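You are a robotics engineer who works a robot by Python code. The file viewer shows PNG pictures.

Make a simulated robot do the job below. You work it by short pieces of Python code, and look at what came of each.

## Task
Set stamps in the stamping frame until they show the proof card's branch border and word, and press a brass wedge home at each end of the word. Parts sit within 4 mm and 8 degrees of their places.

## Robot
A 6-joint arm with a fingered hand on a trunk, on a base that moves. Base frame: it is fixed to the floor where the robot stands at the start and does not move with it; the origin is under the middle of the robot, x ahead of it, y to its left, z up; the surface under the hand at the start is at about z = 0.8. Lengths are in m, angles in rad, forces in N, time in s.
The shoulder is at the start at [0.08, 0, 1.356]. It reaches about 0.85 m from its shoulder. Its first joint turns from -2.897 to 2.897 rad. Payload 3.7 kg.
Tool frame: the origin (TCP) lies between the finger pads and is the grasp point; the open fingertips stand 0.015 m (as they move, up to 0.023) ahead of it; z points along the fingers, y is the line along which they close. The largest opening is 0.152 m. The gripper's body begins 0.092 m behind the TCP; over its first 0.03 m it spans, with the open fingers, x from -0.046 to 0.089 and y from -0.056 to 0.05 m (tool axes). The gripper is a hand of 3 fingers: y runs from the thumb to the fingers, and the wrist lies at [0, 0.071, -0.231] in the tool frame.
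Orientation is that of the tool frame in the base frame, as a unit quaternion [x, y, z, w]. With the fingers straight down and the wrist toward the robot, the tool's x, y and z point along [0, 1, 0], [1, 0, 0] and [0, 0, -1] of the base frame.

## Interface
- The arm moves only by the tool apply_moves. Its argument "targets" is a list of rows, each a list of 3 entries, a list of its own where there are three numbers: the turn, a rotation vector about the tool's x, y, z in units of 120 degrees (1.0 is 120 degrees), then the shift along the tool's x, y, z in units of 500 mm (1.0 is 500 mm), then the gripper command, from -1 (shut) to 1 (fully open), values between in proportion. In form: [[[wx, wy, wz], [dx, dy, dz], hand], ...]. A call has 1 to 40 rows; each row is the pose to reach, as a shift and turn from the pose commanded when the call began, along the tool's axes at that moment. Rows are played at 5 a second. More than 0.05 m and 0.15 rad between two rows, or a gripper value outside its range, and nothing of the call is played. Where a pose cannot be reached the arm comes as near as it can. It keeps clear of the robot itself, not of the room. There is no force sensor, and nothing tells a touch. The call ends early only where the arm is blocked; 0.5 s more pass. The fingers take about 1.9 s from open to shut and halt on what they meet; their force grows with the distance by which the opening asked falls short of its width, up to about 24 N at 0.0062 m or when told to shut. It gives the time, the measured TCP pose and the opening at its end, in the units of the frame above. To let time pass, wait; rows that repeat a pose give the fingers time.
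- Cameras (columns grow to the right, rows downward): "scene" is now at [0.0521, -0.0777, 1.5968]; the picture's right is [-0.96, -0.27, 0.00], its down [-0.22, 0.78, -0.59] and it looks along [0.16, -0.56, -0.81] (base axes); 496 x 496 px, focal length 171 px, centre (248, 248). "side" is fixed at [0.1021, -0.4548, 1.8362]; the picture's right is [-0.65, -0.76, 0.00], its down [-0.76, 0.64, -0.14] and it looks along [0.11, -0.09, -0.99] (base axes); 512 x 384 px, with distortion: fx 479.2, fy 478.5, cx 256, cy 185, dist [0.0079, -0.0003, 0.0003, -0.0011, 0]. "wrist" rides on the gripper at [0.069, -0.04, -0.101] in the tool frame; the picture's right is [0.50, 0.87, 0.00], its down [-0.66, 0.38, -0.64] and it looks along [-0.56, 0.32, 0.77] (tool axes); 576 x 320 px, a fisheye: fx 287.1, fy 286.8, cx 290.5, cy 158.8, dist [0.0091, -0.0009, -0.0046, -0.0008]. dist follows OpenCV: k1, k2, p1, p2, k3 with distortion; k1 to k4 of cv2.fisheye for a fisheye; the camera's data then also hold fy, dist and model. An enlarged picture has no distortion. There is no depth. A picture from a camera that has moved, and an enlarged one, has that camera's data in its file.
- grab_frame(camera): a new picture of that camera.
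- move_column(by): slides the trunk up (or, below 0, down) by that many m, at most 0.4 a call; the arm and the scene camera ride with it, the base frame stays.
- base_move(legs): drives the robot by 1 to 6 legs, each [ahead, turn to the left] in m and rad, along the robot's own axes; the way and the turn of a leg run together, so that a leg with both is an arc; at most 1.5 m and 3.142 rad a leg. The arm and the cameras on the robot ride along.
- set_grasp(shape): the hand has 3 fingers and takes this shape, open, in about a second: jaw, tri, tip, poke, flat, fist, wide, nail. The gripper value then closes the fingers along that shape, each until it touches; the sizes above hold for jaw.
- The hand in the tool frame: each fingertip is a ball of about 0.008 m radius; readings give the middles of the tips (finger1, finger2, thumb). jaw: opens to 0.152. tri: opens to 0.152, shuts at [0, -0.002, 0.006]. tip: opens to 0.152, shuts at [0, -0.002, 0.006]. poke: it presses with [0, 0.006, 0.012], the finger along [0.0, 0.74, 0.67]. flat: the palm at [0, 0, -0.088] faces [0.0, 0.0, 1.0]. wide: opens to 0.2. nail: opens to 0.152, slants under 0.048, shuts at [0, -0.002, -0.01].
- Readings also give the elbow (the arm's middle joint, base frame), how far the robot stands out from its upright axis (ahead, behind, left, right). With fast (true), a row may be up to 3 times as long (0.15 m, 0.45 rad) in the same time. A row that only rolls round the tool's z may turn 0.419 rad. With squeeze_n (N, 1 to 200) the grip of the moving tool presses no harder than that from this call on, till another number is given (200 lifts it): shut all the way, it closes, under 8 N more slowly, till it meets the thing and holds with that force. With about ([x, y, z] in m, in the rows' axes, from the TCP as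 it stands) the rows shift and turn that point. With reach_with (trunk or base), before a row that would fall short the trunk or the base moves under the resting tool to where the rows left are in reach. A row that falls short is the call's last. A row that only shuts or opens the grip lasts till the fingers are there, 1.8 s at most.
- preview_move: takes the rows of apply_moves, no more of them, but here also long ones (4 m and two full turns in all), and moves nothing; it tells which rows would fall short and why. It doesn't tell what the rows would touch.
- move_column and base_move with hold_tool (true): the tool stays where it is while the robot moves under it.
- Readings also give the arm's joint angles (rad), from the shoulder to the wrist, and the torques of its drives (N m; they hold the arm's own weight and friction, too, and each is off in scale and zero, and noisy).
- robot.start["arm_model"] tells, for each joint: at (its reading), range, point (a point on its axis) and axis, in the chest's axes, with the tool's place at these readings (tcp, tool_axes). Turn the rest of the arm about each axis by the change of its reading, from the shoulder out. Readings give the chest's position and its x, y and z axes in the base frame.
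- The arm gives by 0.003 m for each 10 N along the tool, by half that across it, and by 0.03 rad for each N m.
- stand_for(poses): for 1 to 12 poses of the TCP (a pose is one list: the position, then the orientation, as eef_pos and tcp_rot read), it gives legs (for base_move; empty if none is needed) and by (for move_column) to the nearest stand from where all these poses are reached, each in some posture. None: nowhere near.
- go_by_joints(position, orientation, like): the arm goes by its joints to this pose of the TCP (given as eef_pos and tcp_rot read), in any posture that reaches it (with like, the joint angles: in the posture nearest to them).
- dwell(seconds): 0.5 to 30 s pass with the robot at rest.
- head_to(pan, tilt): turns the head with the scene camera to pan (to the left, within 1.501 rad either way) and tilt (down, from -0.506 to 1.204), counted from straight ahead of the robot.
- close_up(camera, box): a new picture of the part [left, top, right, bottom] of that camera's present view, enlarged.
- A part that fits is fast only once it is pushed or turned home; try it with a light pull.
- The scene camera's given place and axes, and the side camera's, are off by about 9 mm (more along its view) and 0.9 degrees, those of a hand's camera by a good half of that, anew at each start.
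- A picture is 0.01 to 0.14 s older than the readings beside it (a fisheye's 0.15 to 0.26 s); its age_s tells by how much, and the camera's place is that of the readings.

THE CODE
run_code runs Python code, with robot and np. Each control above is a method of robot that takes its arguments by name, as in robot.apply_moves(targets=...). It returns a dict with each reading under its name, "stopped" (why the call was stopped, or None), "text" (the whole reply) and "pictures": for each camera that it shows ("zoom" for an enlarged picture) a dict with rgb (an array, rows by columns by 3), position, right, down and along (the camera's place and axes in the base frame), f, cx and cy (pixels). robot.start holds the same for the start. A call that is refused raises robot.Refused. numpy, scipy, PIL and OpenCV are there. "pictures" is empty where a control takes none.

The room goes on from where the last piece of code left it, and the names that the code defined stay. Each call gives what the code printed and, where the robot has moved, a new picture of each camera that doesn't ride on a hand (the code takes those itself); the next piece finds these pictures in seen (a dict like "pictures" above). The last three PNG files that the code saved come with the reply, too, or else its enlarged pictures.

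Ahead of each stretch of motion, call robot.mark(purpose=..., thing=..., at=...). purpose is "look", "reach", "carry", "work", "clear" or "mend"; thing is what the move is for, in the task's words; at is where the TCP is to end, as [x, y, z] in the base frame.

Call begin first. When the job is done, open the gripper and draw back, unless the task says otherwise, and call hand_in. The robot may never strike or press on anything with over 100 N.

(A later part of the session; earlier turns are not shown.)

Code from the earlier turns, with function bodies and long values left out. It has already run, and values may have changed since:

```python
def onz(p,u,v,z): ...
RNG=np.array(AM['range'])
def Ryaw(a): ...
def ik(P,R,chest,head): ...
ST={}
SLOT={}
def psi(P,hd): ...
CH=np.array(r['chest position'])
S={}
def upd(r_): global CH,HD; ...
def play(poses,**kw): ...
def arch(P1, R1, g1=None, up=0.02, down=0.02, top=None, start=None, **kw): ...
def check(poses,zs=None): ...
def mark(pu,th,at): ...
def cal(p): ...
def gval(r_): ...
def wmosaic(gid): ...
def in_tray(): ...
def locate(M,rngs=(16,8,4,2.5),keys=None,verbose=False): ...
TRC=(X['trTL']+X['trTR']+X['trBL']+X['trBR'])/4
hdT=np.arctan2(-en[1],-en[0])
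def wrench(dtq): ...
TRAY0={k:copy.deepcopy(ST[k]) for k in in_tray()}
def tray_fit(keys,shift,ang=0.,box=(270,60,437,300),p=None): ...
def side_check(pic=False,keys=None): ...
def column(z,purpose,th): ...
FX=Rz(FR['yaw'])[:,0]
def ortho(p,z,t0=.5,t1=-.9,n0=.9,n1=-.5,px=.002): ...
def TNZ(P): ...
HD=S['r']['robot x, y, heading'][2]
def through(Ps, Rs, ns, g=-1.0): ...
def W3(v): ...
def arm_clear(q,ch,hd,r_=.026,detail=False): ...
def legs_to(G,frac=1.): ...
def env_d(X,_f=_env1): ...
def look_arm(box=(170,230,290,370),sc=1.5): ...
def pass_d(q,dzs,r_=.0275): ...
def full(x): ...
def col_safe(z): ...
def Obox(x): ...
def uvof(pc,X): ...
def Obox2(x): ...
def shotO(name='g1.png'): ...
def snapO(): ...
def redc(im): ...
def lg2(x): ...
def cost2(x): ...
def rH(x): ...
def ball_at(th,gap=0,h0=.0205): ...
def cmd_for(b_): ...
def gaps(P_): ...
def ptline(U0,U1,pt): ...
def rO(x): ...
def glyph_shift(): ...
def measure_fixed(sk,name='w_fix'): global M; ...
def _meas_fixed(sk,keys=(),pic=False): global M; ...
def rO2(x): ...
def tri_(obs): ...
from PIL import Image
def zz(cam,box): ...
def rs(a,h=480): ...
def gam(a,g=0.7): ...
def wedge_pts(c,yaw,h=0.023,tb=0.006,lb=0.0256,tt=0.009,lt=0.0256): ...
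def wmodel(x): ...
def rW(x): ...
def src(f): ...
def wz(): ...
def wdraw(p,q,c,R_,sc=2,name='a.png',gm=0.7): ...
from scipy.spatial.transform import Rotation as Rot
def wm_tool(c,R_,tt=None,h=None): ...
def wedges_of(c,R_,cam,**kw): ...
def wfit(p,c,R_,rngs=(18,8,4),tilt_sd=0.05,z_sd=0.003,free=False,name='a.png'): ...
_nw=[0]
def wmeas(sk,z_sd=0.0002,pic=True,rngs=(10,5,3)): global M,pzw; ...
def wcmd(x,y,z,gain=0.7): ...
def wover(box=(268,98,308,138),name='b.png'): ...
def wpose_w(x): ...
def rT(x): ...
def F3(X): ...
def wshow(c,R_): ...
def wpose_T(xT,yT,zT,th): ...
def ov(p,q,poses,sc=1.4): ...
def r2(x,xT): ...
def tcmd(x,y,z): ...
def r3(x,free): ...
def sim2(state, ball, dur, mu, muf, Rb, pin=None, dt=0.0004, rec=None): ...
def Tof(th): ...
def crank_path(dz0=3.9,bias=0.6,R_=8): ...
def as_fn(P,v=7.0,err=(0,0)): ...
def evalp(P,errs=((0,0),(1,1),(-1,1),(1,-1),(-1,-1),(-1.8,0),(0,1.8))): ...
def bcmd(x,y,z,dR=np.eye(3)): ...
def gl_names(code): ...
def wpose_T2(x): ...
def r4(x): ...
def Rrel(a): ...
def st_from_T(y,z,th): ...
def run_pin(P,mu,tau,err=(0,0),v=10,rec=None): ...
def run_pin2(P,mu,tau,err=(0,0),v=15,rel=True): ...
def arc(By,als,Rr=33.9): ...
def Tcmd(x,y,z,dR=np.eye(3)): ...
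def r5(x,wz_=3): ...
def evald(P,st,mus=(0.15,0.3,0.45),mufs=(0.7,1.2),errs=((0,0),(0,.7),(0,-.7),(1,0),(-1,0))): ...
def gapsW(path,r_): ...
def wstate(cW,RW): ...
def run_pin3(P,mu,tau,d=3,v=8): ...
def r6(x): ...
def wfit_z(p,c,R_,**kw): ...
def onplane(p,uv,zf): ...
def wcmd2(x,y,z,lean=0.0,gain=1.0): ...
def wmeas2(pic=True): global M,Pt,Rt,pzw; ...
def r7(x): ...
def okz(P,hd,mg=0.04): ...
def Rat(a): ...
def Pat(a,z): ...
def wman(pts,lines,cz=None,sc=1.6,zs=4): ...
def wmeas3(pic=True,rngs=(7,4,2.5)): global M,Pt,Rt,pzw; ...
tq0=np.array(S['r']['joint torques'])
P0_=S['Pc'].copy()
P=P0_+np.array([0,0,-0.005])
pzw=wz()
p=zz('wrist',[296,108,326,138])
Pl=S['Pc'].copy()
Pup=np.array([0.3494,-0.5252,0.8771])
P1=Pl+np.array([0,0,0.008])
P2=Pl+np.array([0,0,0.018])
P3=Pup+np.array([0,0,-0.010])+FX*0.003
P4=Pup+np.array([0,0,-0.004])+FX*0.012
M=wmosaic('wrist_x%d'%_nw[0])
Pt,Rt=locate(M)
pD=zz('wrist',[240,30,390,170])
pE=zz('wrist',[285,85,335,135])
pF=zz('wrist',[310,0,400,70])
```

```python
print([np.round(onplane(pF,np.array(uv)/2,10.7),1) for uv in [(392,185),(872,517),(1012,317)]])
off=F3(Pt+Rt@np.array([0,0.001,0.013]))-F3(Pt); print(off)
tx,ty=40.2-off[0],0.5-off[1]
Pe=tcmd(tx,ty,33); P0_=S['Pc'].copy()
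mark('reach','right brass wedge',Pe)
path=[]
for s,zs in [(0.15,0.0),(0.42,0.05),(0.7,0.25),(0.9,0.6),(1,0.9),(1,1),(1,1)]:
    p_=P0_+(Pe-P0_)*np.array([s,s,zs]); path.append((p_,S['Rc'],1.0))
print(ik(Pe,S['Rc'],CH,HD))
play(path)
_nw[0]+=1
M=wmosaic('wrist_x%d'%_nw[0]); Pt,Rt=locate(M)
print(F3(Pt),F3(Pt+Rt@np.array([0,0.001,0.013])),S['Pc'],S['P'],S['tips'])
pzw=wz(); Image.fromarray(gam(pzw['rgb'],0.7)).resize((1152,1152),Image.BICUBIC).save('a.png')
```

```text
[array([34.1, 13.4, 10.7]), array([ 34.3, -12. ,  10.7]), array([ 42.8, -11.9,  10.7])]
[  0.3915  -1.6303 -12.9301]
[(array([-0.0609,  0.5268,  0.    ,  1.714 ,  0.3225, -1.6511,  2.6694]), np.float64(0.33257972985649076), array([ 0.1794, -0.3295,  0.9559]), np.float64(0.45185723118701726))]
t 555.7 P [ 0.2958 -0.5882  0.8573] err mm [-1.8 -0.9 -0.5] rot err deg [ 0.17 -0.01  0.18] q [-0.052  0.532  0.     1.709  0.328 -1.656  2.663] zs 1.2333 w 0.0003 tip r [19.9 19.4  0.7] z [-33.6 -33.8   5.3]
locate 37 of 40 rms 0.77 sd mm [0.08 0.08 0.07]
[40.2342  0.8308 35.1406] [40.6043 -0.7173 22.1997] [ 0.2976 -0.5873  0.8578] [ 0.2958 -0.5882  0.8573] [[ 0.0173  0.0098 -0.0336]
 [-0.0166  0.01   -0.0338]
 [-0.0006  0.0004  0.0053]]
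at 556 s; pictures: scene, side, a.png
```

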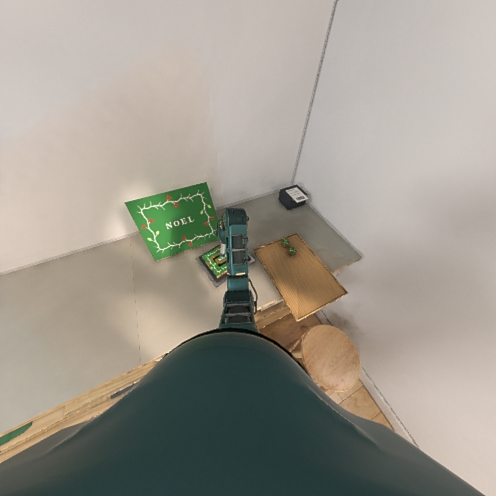

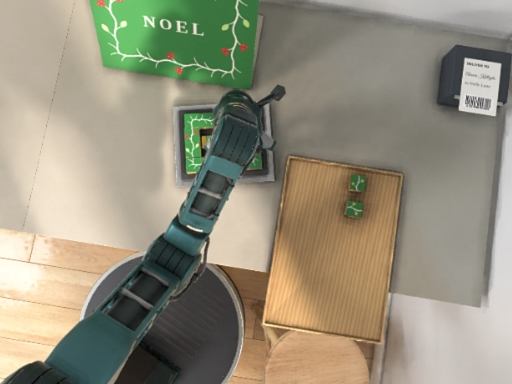

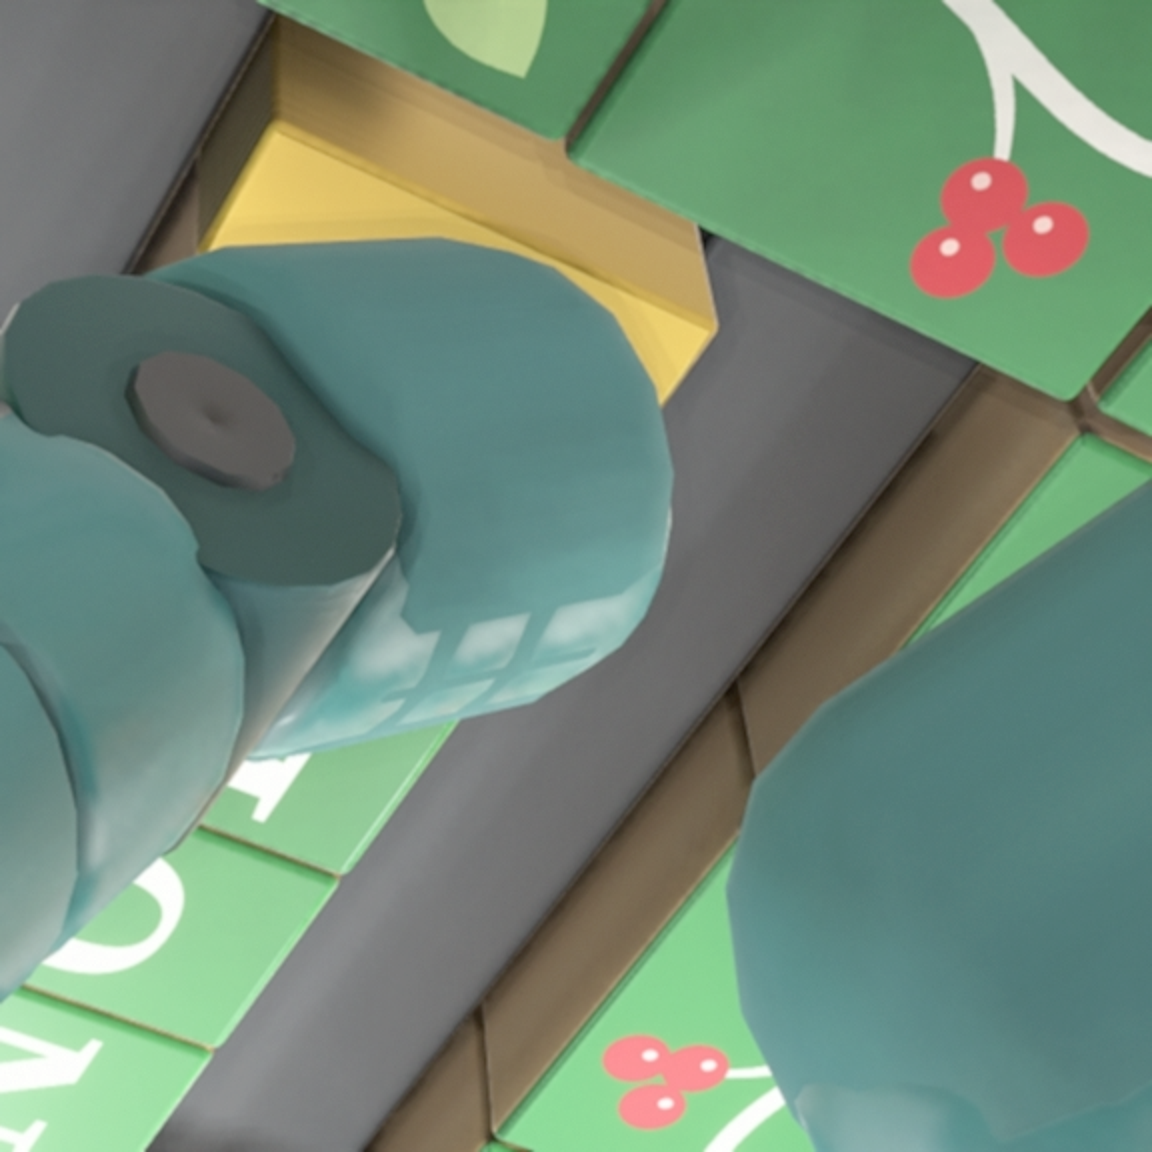

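```python
print([np.round(onplane(pzw,np.array(uv)/2,10.7),1) for uv in [(277,124),(717,327)]])
pR0=pzw; PtR0,RtR0=Pt.copy(),Rt.copy()
tq0=np.array(S['r']['joint torques'])
tx,ty=39.9,1.5
P=tcmd(tx,ty,12.5)
mark('work','right brass wedge',P)
path=[(tcmd(tx,ty,z),S['Rc'],1.0) for z in (31,27,24.5,22,19.5,17,14.5,12.5,12.5,12.5,12.5)]
play(path)
_nw[0]+=1
M=wmosaic('wrist_x%d'%_nw[0]); Pt,Rt=locate(M)
print(F3(Pt),S['Pc'],S['P'],S['tips'],np.array(S['r']['joint torques'])-tq0)
print(wrench(np.array(S['r']['joint torques'])-tq0))
pzw=wz(); Image.fromarray(gam(pzw['rgb'],0.7)).resize((1152,1152),Image.BICUBIC).save('a.png')
```

```text
[array([43.2, 13.3, 10.7]), array([ 43.3, -11.9,  10.7])]
t 558.4 P [ 0.2995 -0.5915  0.8458] err mm [ 1.2 -4.  10.7] rot err deg [-0.45 -0.32  0.04] q [-0.058  0.518  0.     1.672  0.326 -1.597  2.649] zs 1.2314 w 0.0003 tip r [19.9 19.4  2.8] z [-33.6 -33.8   5. ]
locate 33 of 38 rms 0.77 sd mm [0.07 0.07 0.07]
[40.3219  5.9918 21.782 ] [ 0.2983 -0.5875  0.8351] [ 0.2995 -0.5915  0.8458] [[ 0.0173  0.0098 -0.0336]
 [-0.0166  0.01   -0.0338]
 [ 0.0004  0.0028  0.005 ]] [  1.26 -10.38   0.69  -6.24  -0.7   -1.97  -0.09]
[ -1.4149  -3.2287 -19.5887]
at 558 s; pictures: scene, side, a.png
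```

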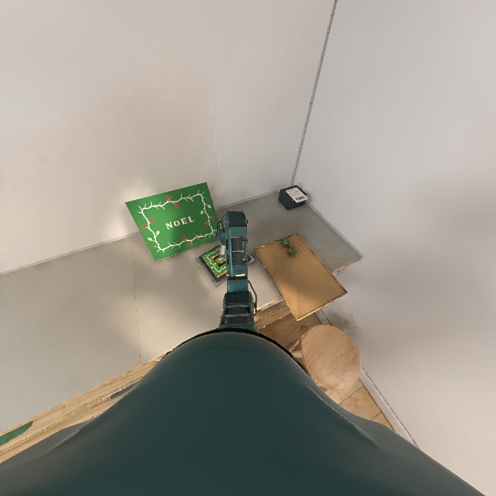

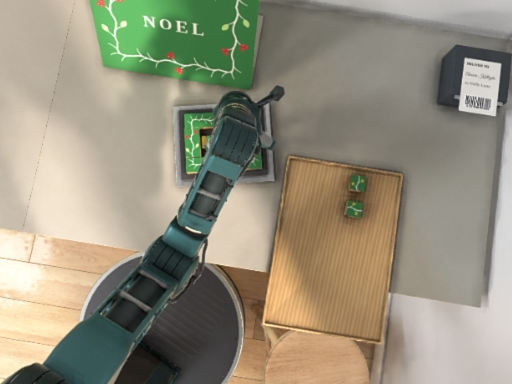

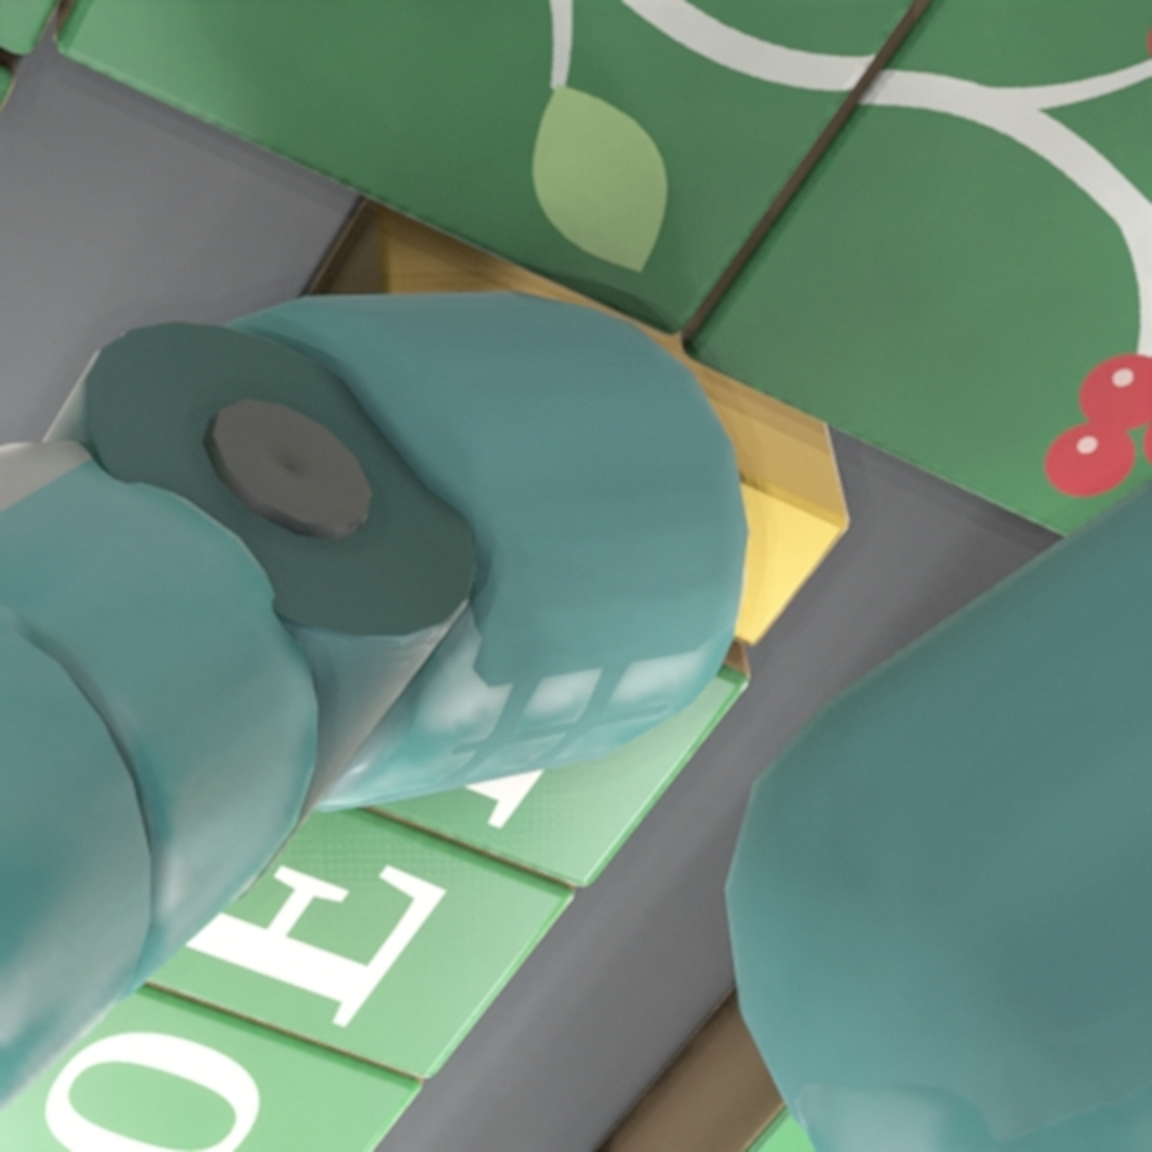

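```python
for z in (10.7,10,9.3):
    print(z,[np.round(onplane(pzw,np.array(uv)/2,z),1) for uv in [(847,524),(752,643)]])
print('L',[np.round(onplane(pzw,np.array(uv)/2,11.3),1) for uv in [(749,680),(582,886)]])
src(tray_fit); src(column); src(ik)
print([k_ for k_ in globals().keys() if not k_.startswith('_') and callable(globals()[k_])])
```

```text
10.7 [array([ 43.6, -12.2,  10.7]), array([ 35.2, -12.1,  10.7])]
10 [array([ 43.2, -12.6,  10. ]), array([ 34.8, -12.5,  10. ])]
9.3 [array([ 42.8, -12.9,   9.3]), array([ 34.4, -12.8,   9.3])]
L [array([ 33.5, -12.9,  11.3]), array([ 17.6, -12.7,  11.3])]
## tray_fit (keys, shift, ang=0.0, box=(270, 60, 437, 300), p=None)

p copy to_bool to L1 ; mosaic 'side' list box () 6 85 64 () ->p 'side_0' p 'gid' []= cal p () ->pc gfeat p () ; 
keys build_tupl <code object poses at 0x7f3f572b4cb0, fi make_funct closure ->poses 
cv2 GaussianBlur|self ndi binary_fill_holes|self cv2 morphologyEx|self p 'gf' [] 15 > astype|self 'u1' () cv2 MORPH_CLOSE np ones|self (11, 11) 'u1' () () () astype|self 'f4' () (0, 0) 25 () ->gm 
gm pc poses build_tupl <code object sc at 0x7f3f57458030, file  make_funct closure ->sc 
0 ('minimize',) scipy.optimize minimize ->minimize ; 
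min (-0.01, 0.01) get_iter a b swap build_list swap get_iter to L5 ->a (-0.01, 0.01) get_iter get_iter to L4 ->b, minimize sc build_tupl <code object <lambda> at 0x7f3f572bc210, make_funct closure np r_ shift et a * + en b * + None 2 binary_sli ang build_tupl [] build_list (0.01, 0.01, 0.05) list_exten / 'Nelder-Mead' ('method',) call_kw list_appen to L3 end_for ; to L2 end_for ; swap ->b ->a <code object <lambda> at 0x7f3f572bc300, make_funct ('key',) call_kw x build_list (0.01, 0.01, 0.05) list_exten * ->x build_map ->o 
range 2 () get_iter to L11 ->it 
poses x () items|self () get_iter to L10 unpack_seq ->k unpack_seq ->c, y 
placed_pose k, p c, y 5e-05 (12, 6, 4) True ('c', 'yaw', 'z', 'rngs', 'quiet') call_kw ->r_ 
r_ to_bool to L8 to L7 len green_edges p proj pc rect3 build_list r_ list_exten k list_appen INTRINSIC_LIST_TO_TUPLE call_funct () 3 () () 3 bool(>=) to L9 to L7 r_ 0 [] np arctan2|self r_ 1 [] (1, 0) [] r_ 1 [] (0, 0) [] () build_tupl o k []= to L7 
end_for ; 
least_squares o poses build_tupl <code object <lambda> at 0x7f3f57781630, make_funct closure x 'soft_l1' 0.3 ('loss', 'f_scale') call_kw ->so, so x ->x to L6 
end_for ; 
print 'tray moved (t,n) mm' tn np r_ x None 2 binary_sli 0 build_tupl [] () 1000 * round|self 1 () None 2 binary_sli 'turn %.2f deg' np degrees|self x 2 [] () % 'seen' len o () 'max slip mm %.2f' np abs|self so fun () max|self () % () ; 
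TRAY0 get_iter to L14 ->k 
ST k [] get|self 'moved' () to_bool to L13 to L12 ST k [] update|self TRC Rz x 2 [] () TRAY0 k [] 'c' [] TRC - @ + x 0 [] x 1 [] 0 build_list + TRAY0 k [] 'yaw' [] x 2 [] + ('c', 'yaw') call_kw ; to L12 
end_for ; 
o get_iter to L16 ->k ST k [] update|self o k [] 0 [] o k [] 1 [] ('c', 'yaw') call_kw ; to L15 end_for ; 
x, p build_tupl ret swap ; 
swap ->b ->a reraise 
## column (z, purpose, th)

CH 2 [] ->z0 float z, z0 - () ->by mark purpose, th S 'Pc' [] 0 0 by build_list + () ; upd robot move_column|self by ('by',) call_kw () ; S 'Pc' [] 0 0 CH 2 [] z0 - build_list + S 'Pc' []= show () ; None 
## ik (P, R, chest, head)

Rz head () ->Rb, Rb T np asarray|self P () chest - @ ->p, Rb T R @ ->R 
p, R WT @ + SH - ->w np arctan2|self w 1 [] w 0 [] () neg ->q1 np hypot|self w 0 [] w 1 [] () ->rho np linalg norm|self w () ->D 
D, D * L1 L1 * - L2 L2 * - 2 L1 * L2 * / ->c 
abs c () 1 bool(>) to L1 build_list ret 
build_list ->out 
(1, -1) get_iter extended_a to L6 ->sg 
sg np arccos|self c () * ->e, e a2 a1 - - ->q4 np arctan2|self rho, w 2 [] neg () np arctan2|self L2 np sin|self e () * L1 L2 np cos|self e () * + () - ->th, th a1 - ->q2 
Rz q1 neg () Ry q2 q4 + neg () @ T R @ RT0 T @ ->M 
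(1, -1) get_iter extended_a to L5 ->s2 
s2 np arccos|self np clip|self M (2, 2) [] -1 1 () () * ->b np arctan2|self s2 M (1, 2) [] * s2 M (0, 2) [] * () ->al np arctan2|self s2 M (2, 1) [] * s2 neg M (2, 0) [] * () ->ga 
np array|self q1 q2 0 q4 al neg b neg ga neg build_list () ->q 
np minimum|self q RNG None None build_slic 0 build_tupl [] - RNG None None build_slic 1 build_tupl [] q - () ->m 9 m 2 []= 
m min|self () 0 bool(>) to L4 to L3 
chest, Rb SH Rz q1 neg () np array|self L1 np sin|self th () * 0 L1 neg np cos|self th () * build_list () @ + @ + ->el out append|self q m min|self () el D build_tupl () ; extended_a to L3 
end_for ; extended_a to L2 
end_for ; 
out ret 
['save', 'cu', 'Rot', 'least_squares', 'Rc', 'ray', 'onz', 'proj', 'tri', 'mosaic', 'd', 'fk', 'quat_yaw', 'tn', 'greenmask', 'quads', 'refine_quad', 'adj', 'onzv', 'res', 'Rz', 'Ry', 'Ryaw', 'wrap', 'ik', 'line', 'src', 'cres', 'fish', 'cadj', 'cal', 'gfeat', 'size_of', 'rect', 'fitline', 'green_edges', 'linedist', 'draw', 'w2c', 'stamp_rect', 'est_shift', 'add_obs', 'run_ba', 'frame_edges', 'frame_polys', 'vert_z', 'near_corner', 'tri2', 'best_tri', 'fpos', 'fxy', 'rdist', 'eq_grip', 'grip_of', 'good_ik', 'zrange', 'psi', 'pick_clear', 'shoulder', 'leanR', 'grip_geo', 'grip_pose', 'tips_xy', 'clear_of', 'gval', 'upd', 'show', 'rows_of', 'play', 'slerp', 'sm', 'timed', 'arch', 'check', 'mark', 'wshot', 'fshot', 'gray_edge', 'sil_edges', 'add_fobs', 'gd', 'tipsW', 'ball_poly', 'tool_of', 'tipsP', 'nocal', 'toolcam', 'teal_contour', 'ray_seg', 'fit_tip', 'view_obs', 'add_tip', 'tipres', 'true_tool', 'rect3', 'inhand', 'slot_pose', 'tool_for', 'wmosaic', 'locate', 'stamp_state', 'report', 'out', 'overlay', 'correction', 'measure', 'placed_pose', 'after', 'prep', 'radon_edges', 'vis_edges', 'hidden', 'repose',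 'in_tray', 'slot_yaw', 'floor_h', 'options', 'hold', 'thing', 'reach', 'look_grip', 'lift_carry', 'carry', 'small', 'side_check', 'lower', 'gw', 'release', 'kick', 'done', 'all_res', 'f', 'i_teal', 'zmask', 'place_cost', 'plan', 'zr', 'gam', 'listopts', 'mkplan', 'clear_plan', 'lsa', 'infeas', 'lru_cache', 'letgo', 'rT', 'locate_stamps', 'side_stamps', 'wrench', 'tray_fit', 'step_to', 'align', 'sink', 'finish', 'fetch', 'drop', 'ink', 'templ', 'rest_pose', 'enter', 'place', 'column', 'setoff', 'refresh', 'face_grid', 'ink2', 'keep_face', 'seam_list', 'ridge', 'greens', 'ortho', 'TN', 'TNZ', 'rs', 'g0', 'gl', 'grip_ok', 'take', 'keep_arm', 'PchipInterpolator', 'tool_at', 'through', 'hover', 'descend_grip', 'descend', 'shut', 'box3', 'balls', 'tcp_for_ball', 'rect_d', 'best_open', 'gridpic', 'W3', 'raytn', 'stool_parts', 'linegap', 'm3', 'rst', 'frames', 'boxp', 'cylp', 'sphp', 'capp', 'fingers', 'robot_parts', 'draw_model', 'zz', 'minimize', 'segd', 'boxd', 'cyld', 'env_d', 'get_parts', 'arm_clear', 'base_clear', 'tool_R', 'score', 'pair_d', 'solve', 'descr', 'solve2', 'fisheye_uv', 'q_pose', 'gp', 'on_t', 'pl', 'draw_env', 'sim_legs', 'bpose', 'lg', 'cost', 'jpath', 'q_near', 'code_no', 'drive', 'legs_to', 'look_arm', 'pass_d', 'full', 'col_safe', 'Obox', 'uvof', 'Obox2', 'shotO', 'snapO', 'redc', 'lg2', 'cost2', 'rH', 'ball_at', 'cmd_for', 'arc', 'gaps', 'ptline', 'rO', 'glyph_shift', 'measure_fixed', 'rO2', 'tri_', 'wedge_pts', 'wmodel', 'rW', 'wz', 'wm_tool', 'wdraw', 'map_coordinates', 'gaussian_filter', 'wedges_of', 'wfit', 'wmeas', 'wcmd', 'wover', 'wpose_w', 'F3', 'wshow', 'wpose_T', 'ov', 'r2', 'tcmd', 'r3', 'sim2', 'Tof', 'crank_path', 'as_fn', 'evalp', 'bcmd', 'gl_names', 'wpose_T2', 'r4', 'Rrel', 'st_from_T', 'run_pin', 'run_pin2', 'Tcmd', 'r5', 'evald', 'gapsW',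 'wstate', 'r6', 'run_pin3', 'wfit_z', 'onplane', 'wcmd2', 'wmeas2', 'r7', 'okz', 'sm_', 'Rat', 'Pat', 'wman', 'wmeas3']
at 558 s; pictures: none, as the robot has not moved
```

```python
pR1=pzw; PtR1,RtR1=Pt.copy(),Rt.copy()
P0_=S['Pc'].copy()
Pa=P0_+np.array([0,0,0.0072]); Pb=Pa-FX*0.0028
mark('work','right brass wedge',Pb)
play([(P0_+np.array([0,0,0.0036]),S['Rc'],1.0),(Pa,S['Rc'],1.0),((Pa+Pb)/2,S['Rc'],1.0),(Pb,S['Rc'],1.0),(Pb,S['Rc'],1.0),(Pb,S['Rc'],1.0)])
_nw[0]+=1
M=wmosaic('wrist_x%d'%_nw[0]); Pt,Rt=locate(M)
print(F3(Pt),S['Pc'],S['P'],S['tips'],np.array(S['r']['joint torques'])-tq0)
print(wrench(np.array(S['r']['joint torques'])-tq0))
pzw=wz(); Image.fromarray(gam(pzw['rgb'],0.7)).resize((1152,1152),Image.BICUBIC).save('a.png')
```

```text
t 559.7 P [ 0.2974 -0.5893  0.8487] err mm [-2.6 -4.1  6.4] rot err deg [-0.24  0.04 -0.12] q [-0.059  0.517  0.     1.689  0.319 -1.616  2.655] zs 1.2319 w 0.0003 tip r [19.9 19.4  0.3] z [-33.6 -33.8   7.4]
locate 32 of 38 rms 0.77 sd mm [0.07 0.07 0.07]
[40.0832  1.8546 24.2172] [ 0.3    -0.5852  0.8423] [ 0.2974 -0.5893  0.8487] [[ 0.0173  0.0098 -0.0336]
 [-0.0166  0.01   -0.0338]
 [ 0.      0.0003  0.0074]] [-2.35 -6.24  0.   -3.68  0.93 -0.38  0.39]
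[  4.3261   2.6344 -13.3653]
at 560 s; pictures: scene, side, a.png
```

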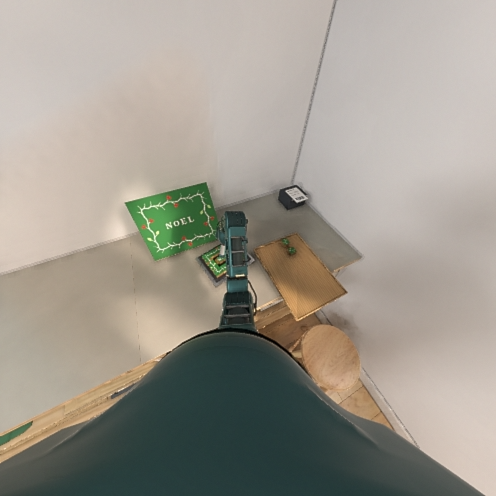

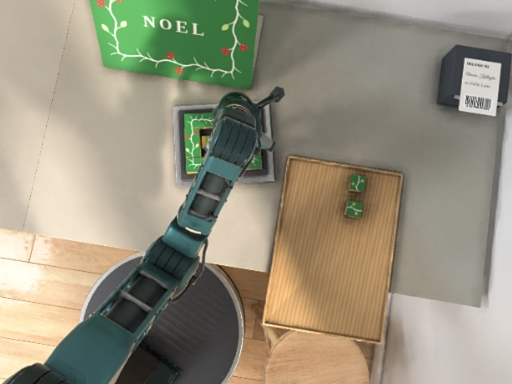

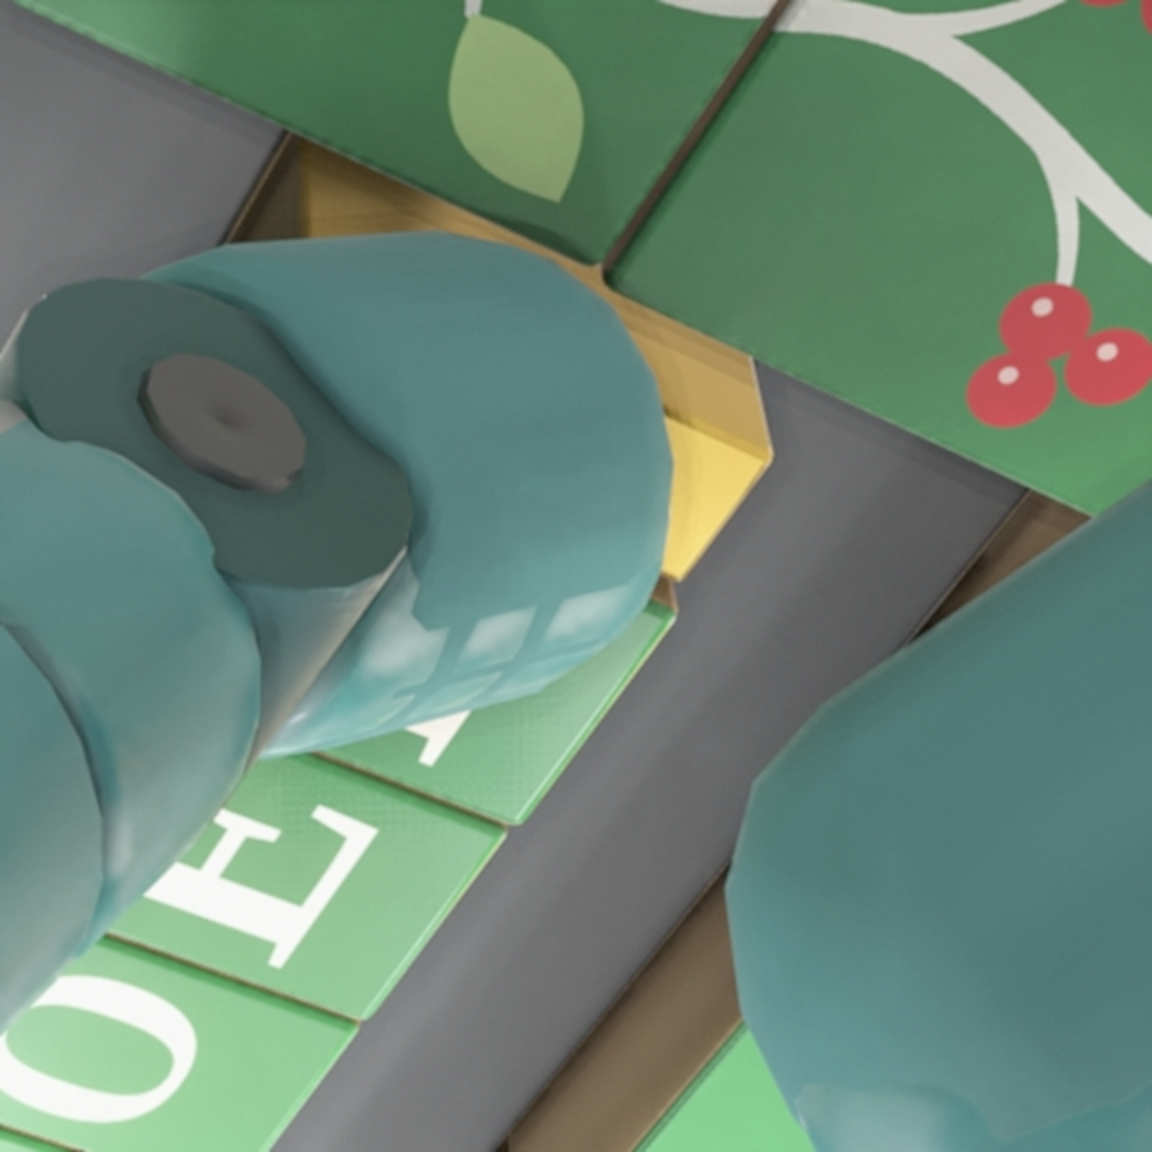

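```python
print([np.round(onplane(pzw,np.array(uv)/2,10.7),2) for uv in [(772,458),(679,580)]])
print('L',[np.round(onplane(pzw,np.array(uv)/2,11.3),2) for uv in [(678,614),(517,825)]])
print(in_tray(), {k_:(np.round(TNZ(ST[k_]['c']),4),round(np.degrees(ST[k_]['yaw']),1)) for k_ in ('star1','star2')})
print({k_:(np.round(TNZ(TRAY0[k_]['c']),4),round(np.degrees(TRAY0[k_]['yaw']),1)) for k_ in ('star1','star2')})
print('TRC',TNZ(TRC),'CH',TNZ(CH),HD,np.degrees(HD),'hdT',np.degrees(hdT))
ps=zz('side',[250,130,430,384]); Image.fromarray(ps['rgb']).resize((1152,1152),Image.BICUBIC).save('a.png')
print(ps['rgb'].shape)
src(arm_clear); src(Ryaw); src(psi); src(check)
```

```text
[array([ 43.52, -12.32,  10.7 ]), array([ 35.11, -12.22,  10.7 ])]
L [array([ 33.62, -13.01,  11.3 ]), array([ 17.57, -12.87,  11.3 ])]
['star1', 'star2'] {'star1': (array([-0.4177,  0.585 ,  0.8304]), np.float64(-47.9)), 'star2': (array([-0.4174,  0.5292,  0.8304]), np.float64(-142.1))}
{'star1': (array([-0.4428,  0.8483,  0.8304]), np.float64(-47.9)), 'star2': (array([-0.4425,  0.7923,  0.8304]), np.float64(-142.2))}
TRC [-0.4125  0.71    0.8117] CH [0.0291 0.1053 1.2319] -1.299282091519877 -74.44338024101933 hdT 130.77656040828984
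(384, 512, 3)
## arm_clear (q, ch, hd, r_=0.026, detail=False)

get_parts r_ () unpack_seq ->pr, idx frames q, ch hd () ->F_ np vstack|self pr get_iter nm fr pts swap build_list swap get_iter to L2 unpack_seq ->nm, fr ->pts, F_ fr [] 0 [] pts, F_ fr [] 1 [] T @ + list_appen to L1 end_for ; swap ->pts ->fr ->nm () MT T @ ->X env_d X () ->D 
cyld X MT ch @ 0.27 0 0.31 () D 'base' []= X None None build_slic 2 build_tupl [] copy|self () ->fl, fl idx 9 >= copy copy [] 0.012 += swap swap []= fl, D 'floor' []= 
detail to_bool to L3 min <code object <genexpr> at 0x7f3f577ff880 make_funct D values|self () get_iter () () ret 
D items|self () get_iter k v swap build_map swap get_iter to L5 unpack_seq ->k, v k round v min|self () 1000 * 1 () pr, idx v argmin|self () [] [] 0 [] build_tupl map_add to L4 end_for ; swap ->v ->k ret swap ; 
swap ->pts ->fr ->nm reraise swap ; 
swap ->v ->k reraise 
## Ryaw (a)

np array|self np cos|self a () np sin|self a () 0 build_list () ->y np array|self build_list (0, 0, -1.0) list_exten () ->z np array|self np cross|self y, z () y, z build_list () T ret 
## psi (P, hd)

np array|self CH 0 [] CH 1 [] 0 build_list () Rz HD () build_list (0.08, 0, 0) list_exten @ + ->sh np degrees|self wrap hd np arctan2|self P 1 [] sh 1 [] - P 0 [] sh 0 [] - () - np pi - () () ret 
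## check (poses, zs=None)

S 'q' [] copy|self () ->q 9 ->mm 9 ->q4 9 ->ez 0 ->jump 
poses get_iter to L9 unpack_seq ->P, R ->g_ 
ik P, R np array|self CH 0 [] CH 1 [] zs to L2 CH 2 [] to L3 zs build_list () HD () ->so 
so get_iter x swap build_list swap get_iter to L7 ->x, x 0 [] 5 [] 0 bool(<) to L5 to L4 x 0 [] 3 [] 0.235 bool(>) to L6 to L4 x list_appen to L4 end_for ; ->so ->x 
so to_bool to L8 print 'no ik at' P () ; ; False 
min so q build_tupl <code object <lambda> at 0x7f3f577272d0, make_funct closure ('key',) call_kw ->x max jump np abs|self x 0 [] q - () max|self () () ->jump, x 0 [] ->q min mm, x 1 [] () ->mm min q4 q 3 [] () ->q4 min ez, x 2 [] 2 [] () ->ez to L1 
end_for ; 
print 'rows' len poses () 'margin %.3f q4 %.2f elbow z %.3f step % mm, q4 ez, jump build_tupl % () ; jump 0.6 < ret swap ; 
swap ->x reraise
at 560 s; pictures: a.png
```

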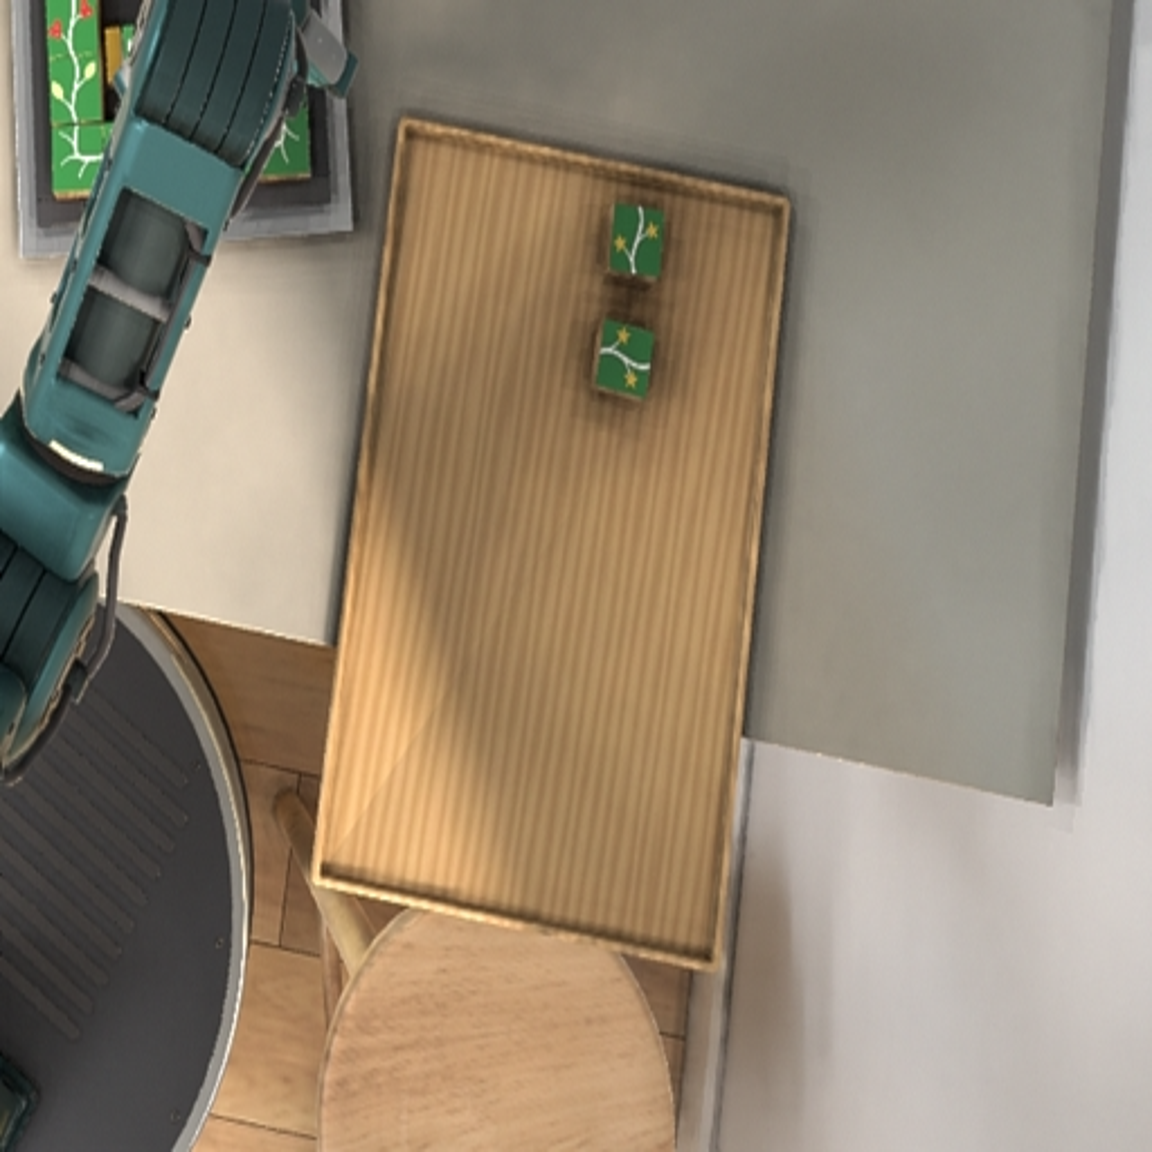

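```python
pc=cal(ps)
cs=[]
for uv in [(402,118),(790,198),(718,972),(311,882)]:
    u=np.array([uv[0]*512/1152,uv[1]*384/1152])
    try:
        X=onz(pc,u,0.813)
    except Exception as e:
        X=onz(pc,u[0],u[1],0.813)
    cs.append(TNZ(X)); 
print(np.round(cs,4))
print('heading now',np.degrees(np.arctan2(S['Rc'][1,1],S['Rc'][0,1])),'TCP',TNZ(S['P']), 'bench?',globals().get('ZB'),globals().get('TZ'))
RT_=Ryaw(hdT)
for zs in (1.23,1.27,1.30,1.33,1.36,1.39):
    ch=np.array([CH[0],CH[1],zs]); out_=[]
    for (t_,n_,z_) in [(-0.372,0.27,0.89),(-0.372,0.27,0.822),(-0.38,0.36,0.822),(-0.39,0.46,0.822),(-0.397,0.545,0.822),(-0.397,0.52,0.90)]:
        so=[x for x in ik(W3([t_,n_,z_]),RT_,ch,HD) if x[0][5]<0]
        out_.append((round(float(max(x[1] for x in so)),2),round(float(so[0][0][3]),2),round(float(so[0][2][2]),2)) if so else None)
    print(zs,out_)
print([round(psi(W3([t_,n_,0.82]),hdT),1) for t_,n_ in [(-0.372,0.27),(-0.397,0.545)]])
print(RNG)
```

```text
[[-0.2663  0.6226  0.813 ]
 [-0.5142  0.6229  0.813 ]
 [-0.5123  0.2638  0.813 ]
 [-0.2635  0.2649  0.813 ]]
heading now 142.55089690271754 TCP [-0.1597  0.6405  0.8487] bench? 0.806 0.004
1.23 [None, None, (0.13, 1.82, 0.93), (0.31, 1.6, 0.95), (0.49, 1.31, 0.98), (0.25, 1.53, 1.0)]
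1.27 [None, (0.07, 1.83, 0.95), (0.23, 1.73, 0.96), (0.42, 1.51, 0.98), (0.6, 1.21, 1.02), (0.34, 1.47, 1.02)]
1.3 [None, (0.15, 1.76, 0.98), (0.31, 1.66, 0.99), (0.5, 1.43, 1.01), (0.69, 1.11, 1.04), (0.42, 1.42, 1.04)]
1.33 [(0.05, 1.85, 1.01), (0.23, 1.67, 1.0), (0.4, 1.57, 1.01), (0.59, 1.33, 1.04), (0.79, 1.0, 1.07), (0.5, 1.35, 1.07)]
1.36 [(0.13, 1.78, 1.04), (0.32, 1.57, 1.03), (0.48, 1.47, 1.04), (0.68, 1.22, 1.07), (0.81, 0.84, 1.11), (0.58, 1.27, 1.09)]
1.39 [(0.21, 1.69, 1.06), (0.4, 1.46, 1.06), (0.57, 1.35, 1.07), (0.78, 1.09, 1.1), (0.58, 0.62, 1.15), (0.67, 1.17, 1.12)]
[np.float64(75.9), np.float64(46.9)]
[[-2.8623  2.8623]
 [-1.1519  2.1642]
 [ 0.      0.    ]
 [ 0.0349  2.5656]
 [-2.8623  2.8623]
 [-2.0071  0.9599]
 [-3.002   3.002 ]]
at 560 s; pictures: none, as the robot has not moved
```

```python
column(1.35,'clear','right brass wedge')
mark('reach','tray',W3([-0.372,0.266,0.835]))
upd(robot.set_grasp(shape='jaw')); S['g']=1.0
_nw[0]+=1
Image.fromarray(gam(zz('wrist',[230,0,420,150])['rgb'],0.7)).resize((1152,1152),Image.BICUBIC).save('a.png')
# plan only
RTt=Ryaw(hdT)@Rot.from_rotvec([np.radians(2.0),0,0]).as_matrix()
print('finger z - thumb z',(RTt@np.array([0,0.0175,0.006]))[2]-(RTt@np.array([0,-0.035,0.006]))[2])
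print(S['Pc'],S['P'],CH, gval(0.035))
src(through); src(arch)
```

```text
t 561.7 P [ 0.2983 -0.5867  0.9573] err mm [-1.7 -1.5 -4. ] rot err deg [ 0.17 -0.02  0.13] q [-0.061  0.504  0.     1.679  0.321 -1.6    2.651] zs 1.3509 w 0.0003 tip r [19.9 19.4  0.9] z [-33.6 -33.8   6.7]
finger z - thumb z -0.0018322235768813014
[ 0.3    -0.5852  0.9613] [ 0.2997 -0.5871  0.9589] [ 0.093  -0.0619  1.3509] -0.3605263157894736
## through (Ps, Rs, ns, g=-1.0)

np array|self S 'Pc' [] build_list list Ps () + () ->Ps np array|self build_list (0, 0, 0.0) list_exten build_list Rs get_iter R_ swap build_list swap get_iter to L2 ->R_ Rot from_matrix|self R_ S 'Rc' [] T @ () as_rotvec|self () list_appen to L1 end_for ; swap ->R_ + () ->rv np r_ 0 np cumsum|self ns () build_tupl [] ->ts 
PchipInterpolator ts, Ps () PchipInterpolator ts, rv () ->f2, f1 np ndim|self g () 0 bool(==) to L3 np broadcast_to|self g len ts () () to L4 np r_ S 'g' [] g build_tupl [] ->gs 
range 1 ts -1 [] 1 + () get_iter i swap build_list swap get_iter to L6 ->i, f1 i () Rot from_rotvec|self f2 i () () as_matrix|self () S 'Rc' [] @ float np interp|self i, ts gs () () build_tupl list_appen to L5 end_for ; swap ->i ret swap ; 
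swap ->R_ reraise swap ; 
swap ->i reraise 
## arch (P1, R1, g1=None, up=0.02, down=0.02, top=None, start=None, **kw)

start copy to_bool to L1 ; S 'Pc' [] S 'Rc' [] S 'g' [] build_tupl unpack_seq ->P0_ ->R0_ ->g0 g1 to L2 g0 to L3 g1 ->g1 np asarray|self P1 float () ->P1 
P0_ 0 0 up build_list + ->A P1 0 0 down build_list + ->B top to L4 max A 2 [] B 2 [] () 0.02 + to L5 top ->top, top A 2 [] B 2 [] + 8 / - 0.75 / ->h 
np array|self A 0 [] A 1 [] max h A 2 [] () build_list () ->C1 np array|self B 0 [] B 1 [] max h B 2 [] () build_list () ->C2 
A B C1 C2 P0_ P1 R0_ R1 g0 g1 build_tupl <code object fn at 0x7f3f57eeaa30, file  make_funct closure ->fn 
timed fn build_tupl build_map kw dict_merge call_funct ret
at 563 s; pictures: scene, side, a.png
```

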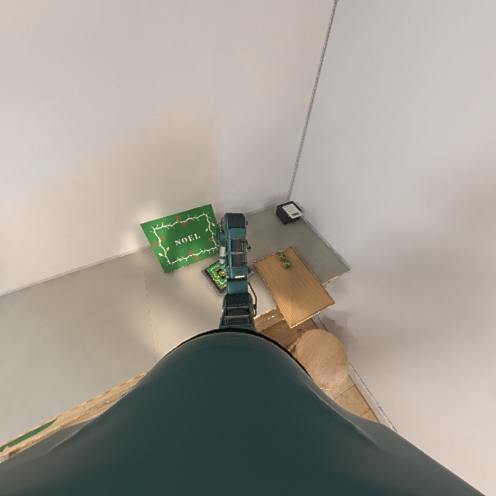

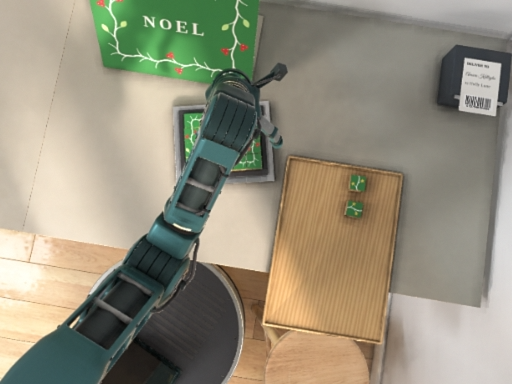

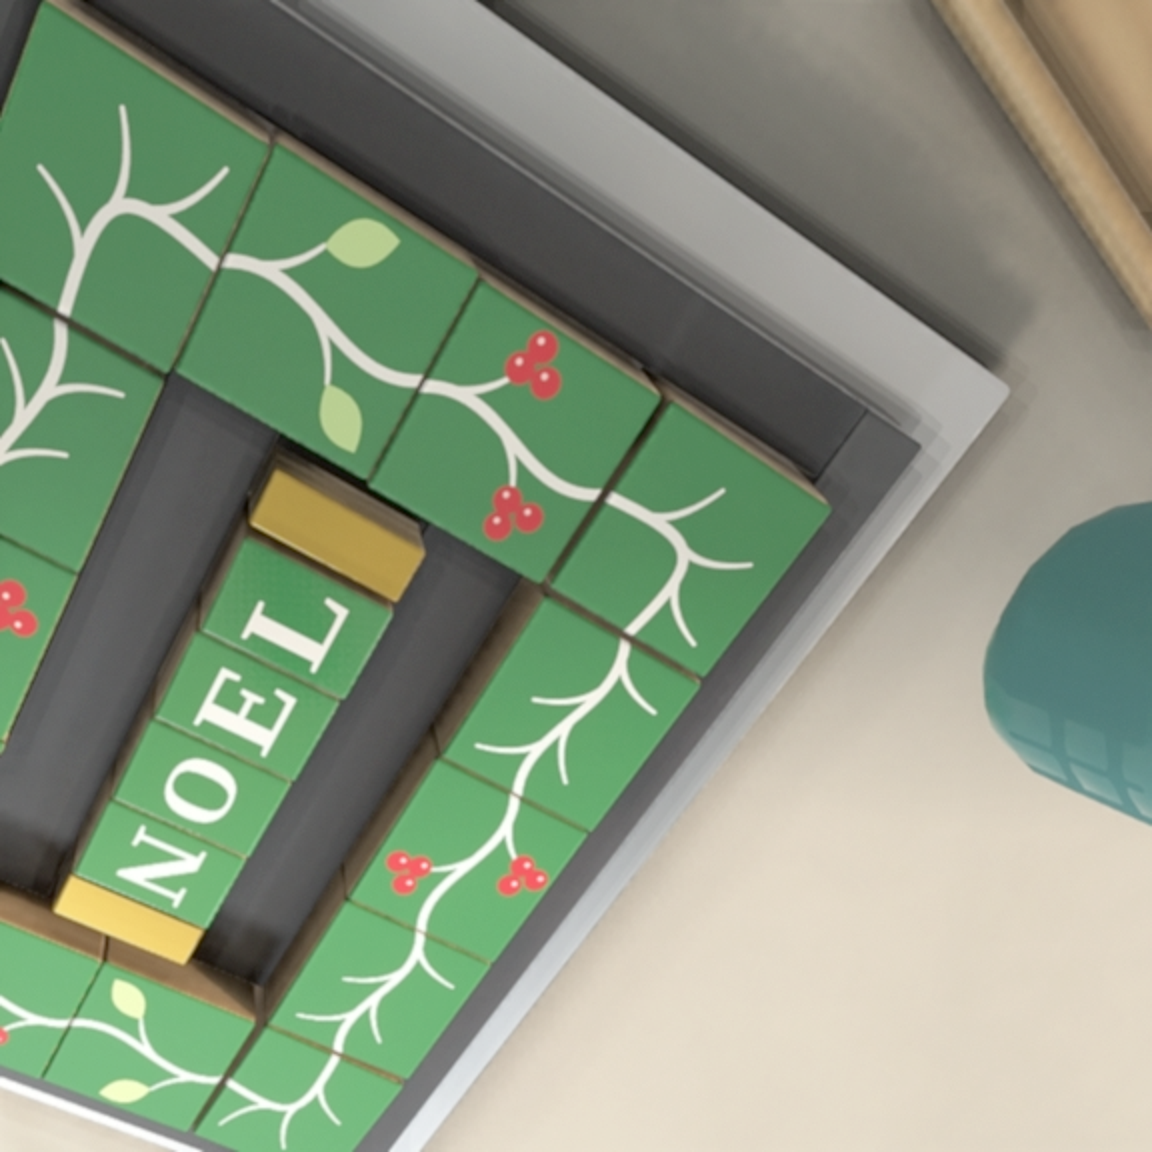

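```python
Pt=S['P'].copy(); Rt=S['R'].copy()
try:
    M=wmosaic('wrist_x%d'%_nw[0]); Pt,Rt=locate(M)
except Exception as e: print('loc',e)
print(F3(Pt),F3(S['P']))
src(wmosaic); src(onplane); src(ortho); src(side_check)
print(SLOT)
```

```text
locate 53 of 57 rms 0.61 sd mm [0.27 0.33 0.21]
[ 37.3283   3.279  134.4943] [ 36.8062   3.6339 135.8961]
## wmosaic (gid)

repose _wm gid () () ret 
## onplane (p, uv, zf)

toolcam p () ->q, q 'along' [] q 'right' [] uv 0 [] q 'cx' [] - * q 'f' [] / + q 'down' [] uv 1 [] q 'cy' [] - * q 'f' [] / + ->d 
Pt Rt q 'position' [] @ + ->o Rt d @ ->d F3 o, d FR 'zw' [] zf 1000 / + o 2 [] - * d 2 [] / + () ret 
## ortho (p, z, t0=0.5, t1=-0.9, n0=0.9, n1=-0.5, px=0.002)

np meshgrid|self np arange|self t0, t1 px neg () np arange|self n0, n1 px neg () () unpack_seq ->T_, N_ 
T_ (Ellipsis, None) [] np r_ et None 2 binary_sli 0 build_tupl [] * N_ (Ellipsis, None) [] np r_ en None 2 binary_sli 0 build_tupl [] * + 0 0 z build_list + ->P_ 
np array|self proj p P_ reshape|self -1 3 () () () ->uv 
uv shape 0 [] 2 bool(==) to L1 uv T ->uv 
uv None None build_slic None 2 build_slic build_tupl [] reshape build_list T_ shape list_exten 2 list_appen INTRINSIC_LIST_TO_TUPLE call_funct astype|self np float32 () ->uv 
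cv2 remap|self p 'rgb' [] uv (Ellipsis, 0) [] uv (Ellipsis, 1) [] cv2 INTER_LINEAR () ->im 
np arange|self np ceil|self t1 10 * () np floor|self t0 10 * () 1 + () 10 / get_iter to L3 ->t 
int t0, t - px / () ->x cv2 line|self im, x 0 build_tupl x 8 build_tupl (255, 0, 0) () ; cv2 putText|self im '%.1f' t % x 12 - 22 build_tupl 0 0.4 (255, 0, 0) () ; to L2 
end_for ; 
np arange|self np ceil|self n1 10 * () np floor|self n0 10 * () 1 + () 10 / get_iter to L5 ->n 
int n0, n - px / () ->y cv2 line|self im 0 y build_tupl 8 y build_tupl (255, 0, 0) () ; cv2 putText|self im '%.1f' n % 10 y 4 + build_tupl 0 0.4 (255, 0, 0) () ; to L4 
end_for ; 
im ret 
## side_check (pic=False, keys=None)

mosaic 'side' build_list (176, 104, 272, 184) list_exten 6 85 64 () ->p 'side_0' p 'gid' []= build_list ->txt 
PLACED items|self () get_iter to L6 unpack_seq ->s2, k 
k startswith|self 'wedge' () to_bool to L2 to L1 
rest_pose k, p ST k [] 'c' [] ST k [] 'yaw' [] () ->o 
o to L3 to L1 ST k [] update|self o 0 [] o 1 [] ('c', 'yaw') call_kw ; fxy o 0 [] () SLOT s2 [] 'xy' [] - 1000 * ->d, txt append|self '%s%s (%.1f,%.1f;%.1f)' k, o 2 [] 0.85 bool(>) to L4 '' to L5 '?%.2f' o 2 [] % build_list d list_exten np degrees|self wrap o 1 [] slot_yaw s2 () - () () list_appen INTRINSIC_LIST_TO_TUPLE % () ; to L1 
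end_for ; 
print 'side:' ', ' join|self txt () () ; 
pic to_bool to L7 out draw p build_list None 1.0 () () ; 
p ret 
{(-2, 1.5): {'ty': 'corn', 'ro': np.float64(1.5707963267948966), 'xy': (-0.06394, 0.047805)}, (-1, 1.5): {'ty': 'twig', 'ro': np.float64(0.0), 'xy': (-0.03197, 0.047805)}, (0, 1.5): {'ty': 'berry', 'ro': np.float64(0.0), 'xy': (0.0, 0.047805)}, (1, 1.5): {'ty': 'twig', 'ro': np.float64(0.0), 'xy': (0.03197, 0.047805)}, (2, 1.5): {'ty': 'corn', 'ro': np.float64(0.0), 'xy': (0.06394, 0.047805)}, (2, 0.5): {'ty': 'leaf', 'ro': np.float64(-1.5707963267948966), 'xy': (0.06394, 0.015935)}, (2, -0.5): {'ty': 'berry', 'ro': np.float64(-1.5707963267948966), 'xy': (0.06394, -0.015935)}, (2, -1.5): {'ty': 'corn', 'ro': np.float64(-1.5707963267948966), 'xy': (0.06394, -0.047805)}, (1, -1.5): {'ty': 'twig', 'ro': np.float64(3.141592653589793), 'xy': (0.03197, -0.047805)}, (0, -1.5): {'ty': 'berry', 'ro': np.float64(3.141592653589793), 'xy': (0.0, -0.047805)}, (-1, -1.5): {'ty': 'twig', 'ro': np.float64(3.141592653589793), 'xy': (-0.03197, -0.047805)}, (-2, -1.5): {'ty': 'corn', 'ro': np.float64(3.141592653589793), 'xy': (-0.06394, -0.047805)}, (-2, -0.5): {'ty': 'leaf', 'ro': np.float64(1.5707963267948966), 'xy': (-0.06394, -0.015935)}, (-2, 0.5): {'ty': 'berry', 'ro': np.float64(1.5707963267948966), 'xy': (-0.06394, 0.015935)}, 'N': {'ty': 'N', 'ro': 0.0, 'xy': (-0.025500000000000002, 0)}, 'O': {'ty': 'O', 'ro': 0.0, 'xy': (-0.0085, 0)}, 'E': {'ty': 'E', 'ro': 0.0, 'xy': (0.0085, 0)}, 'L': {'ty': 'L', 'ro': 0.0, 'xy': (0.025500000000000002, 0)}, 'wL': {'ty': 'wedge', 'ro': 0.0, 'xy': (-0.039, 0)}, 'wR': {'ty': 'wedge', 'ro': 0.0, 'xy': (0.039, 0)}}
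at 563 s; pictures: 2751_zoom.png, 2752_zoom.png, 2753_zoom.png
```

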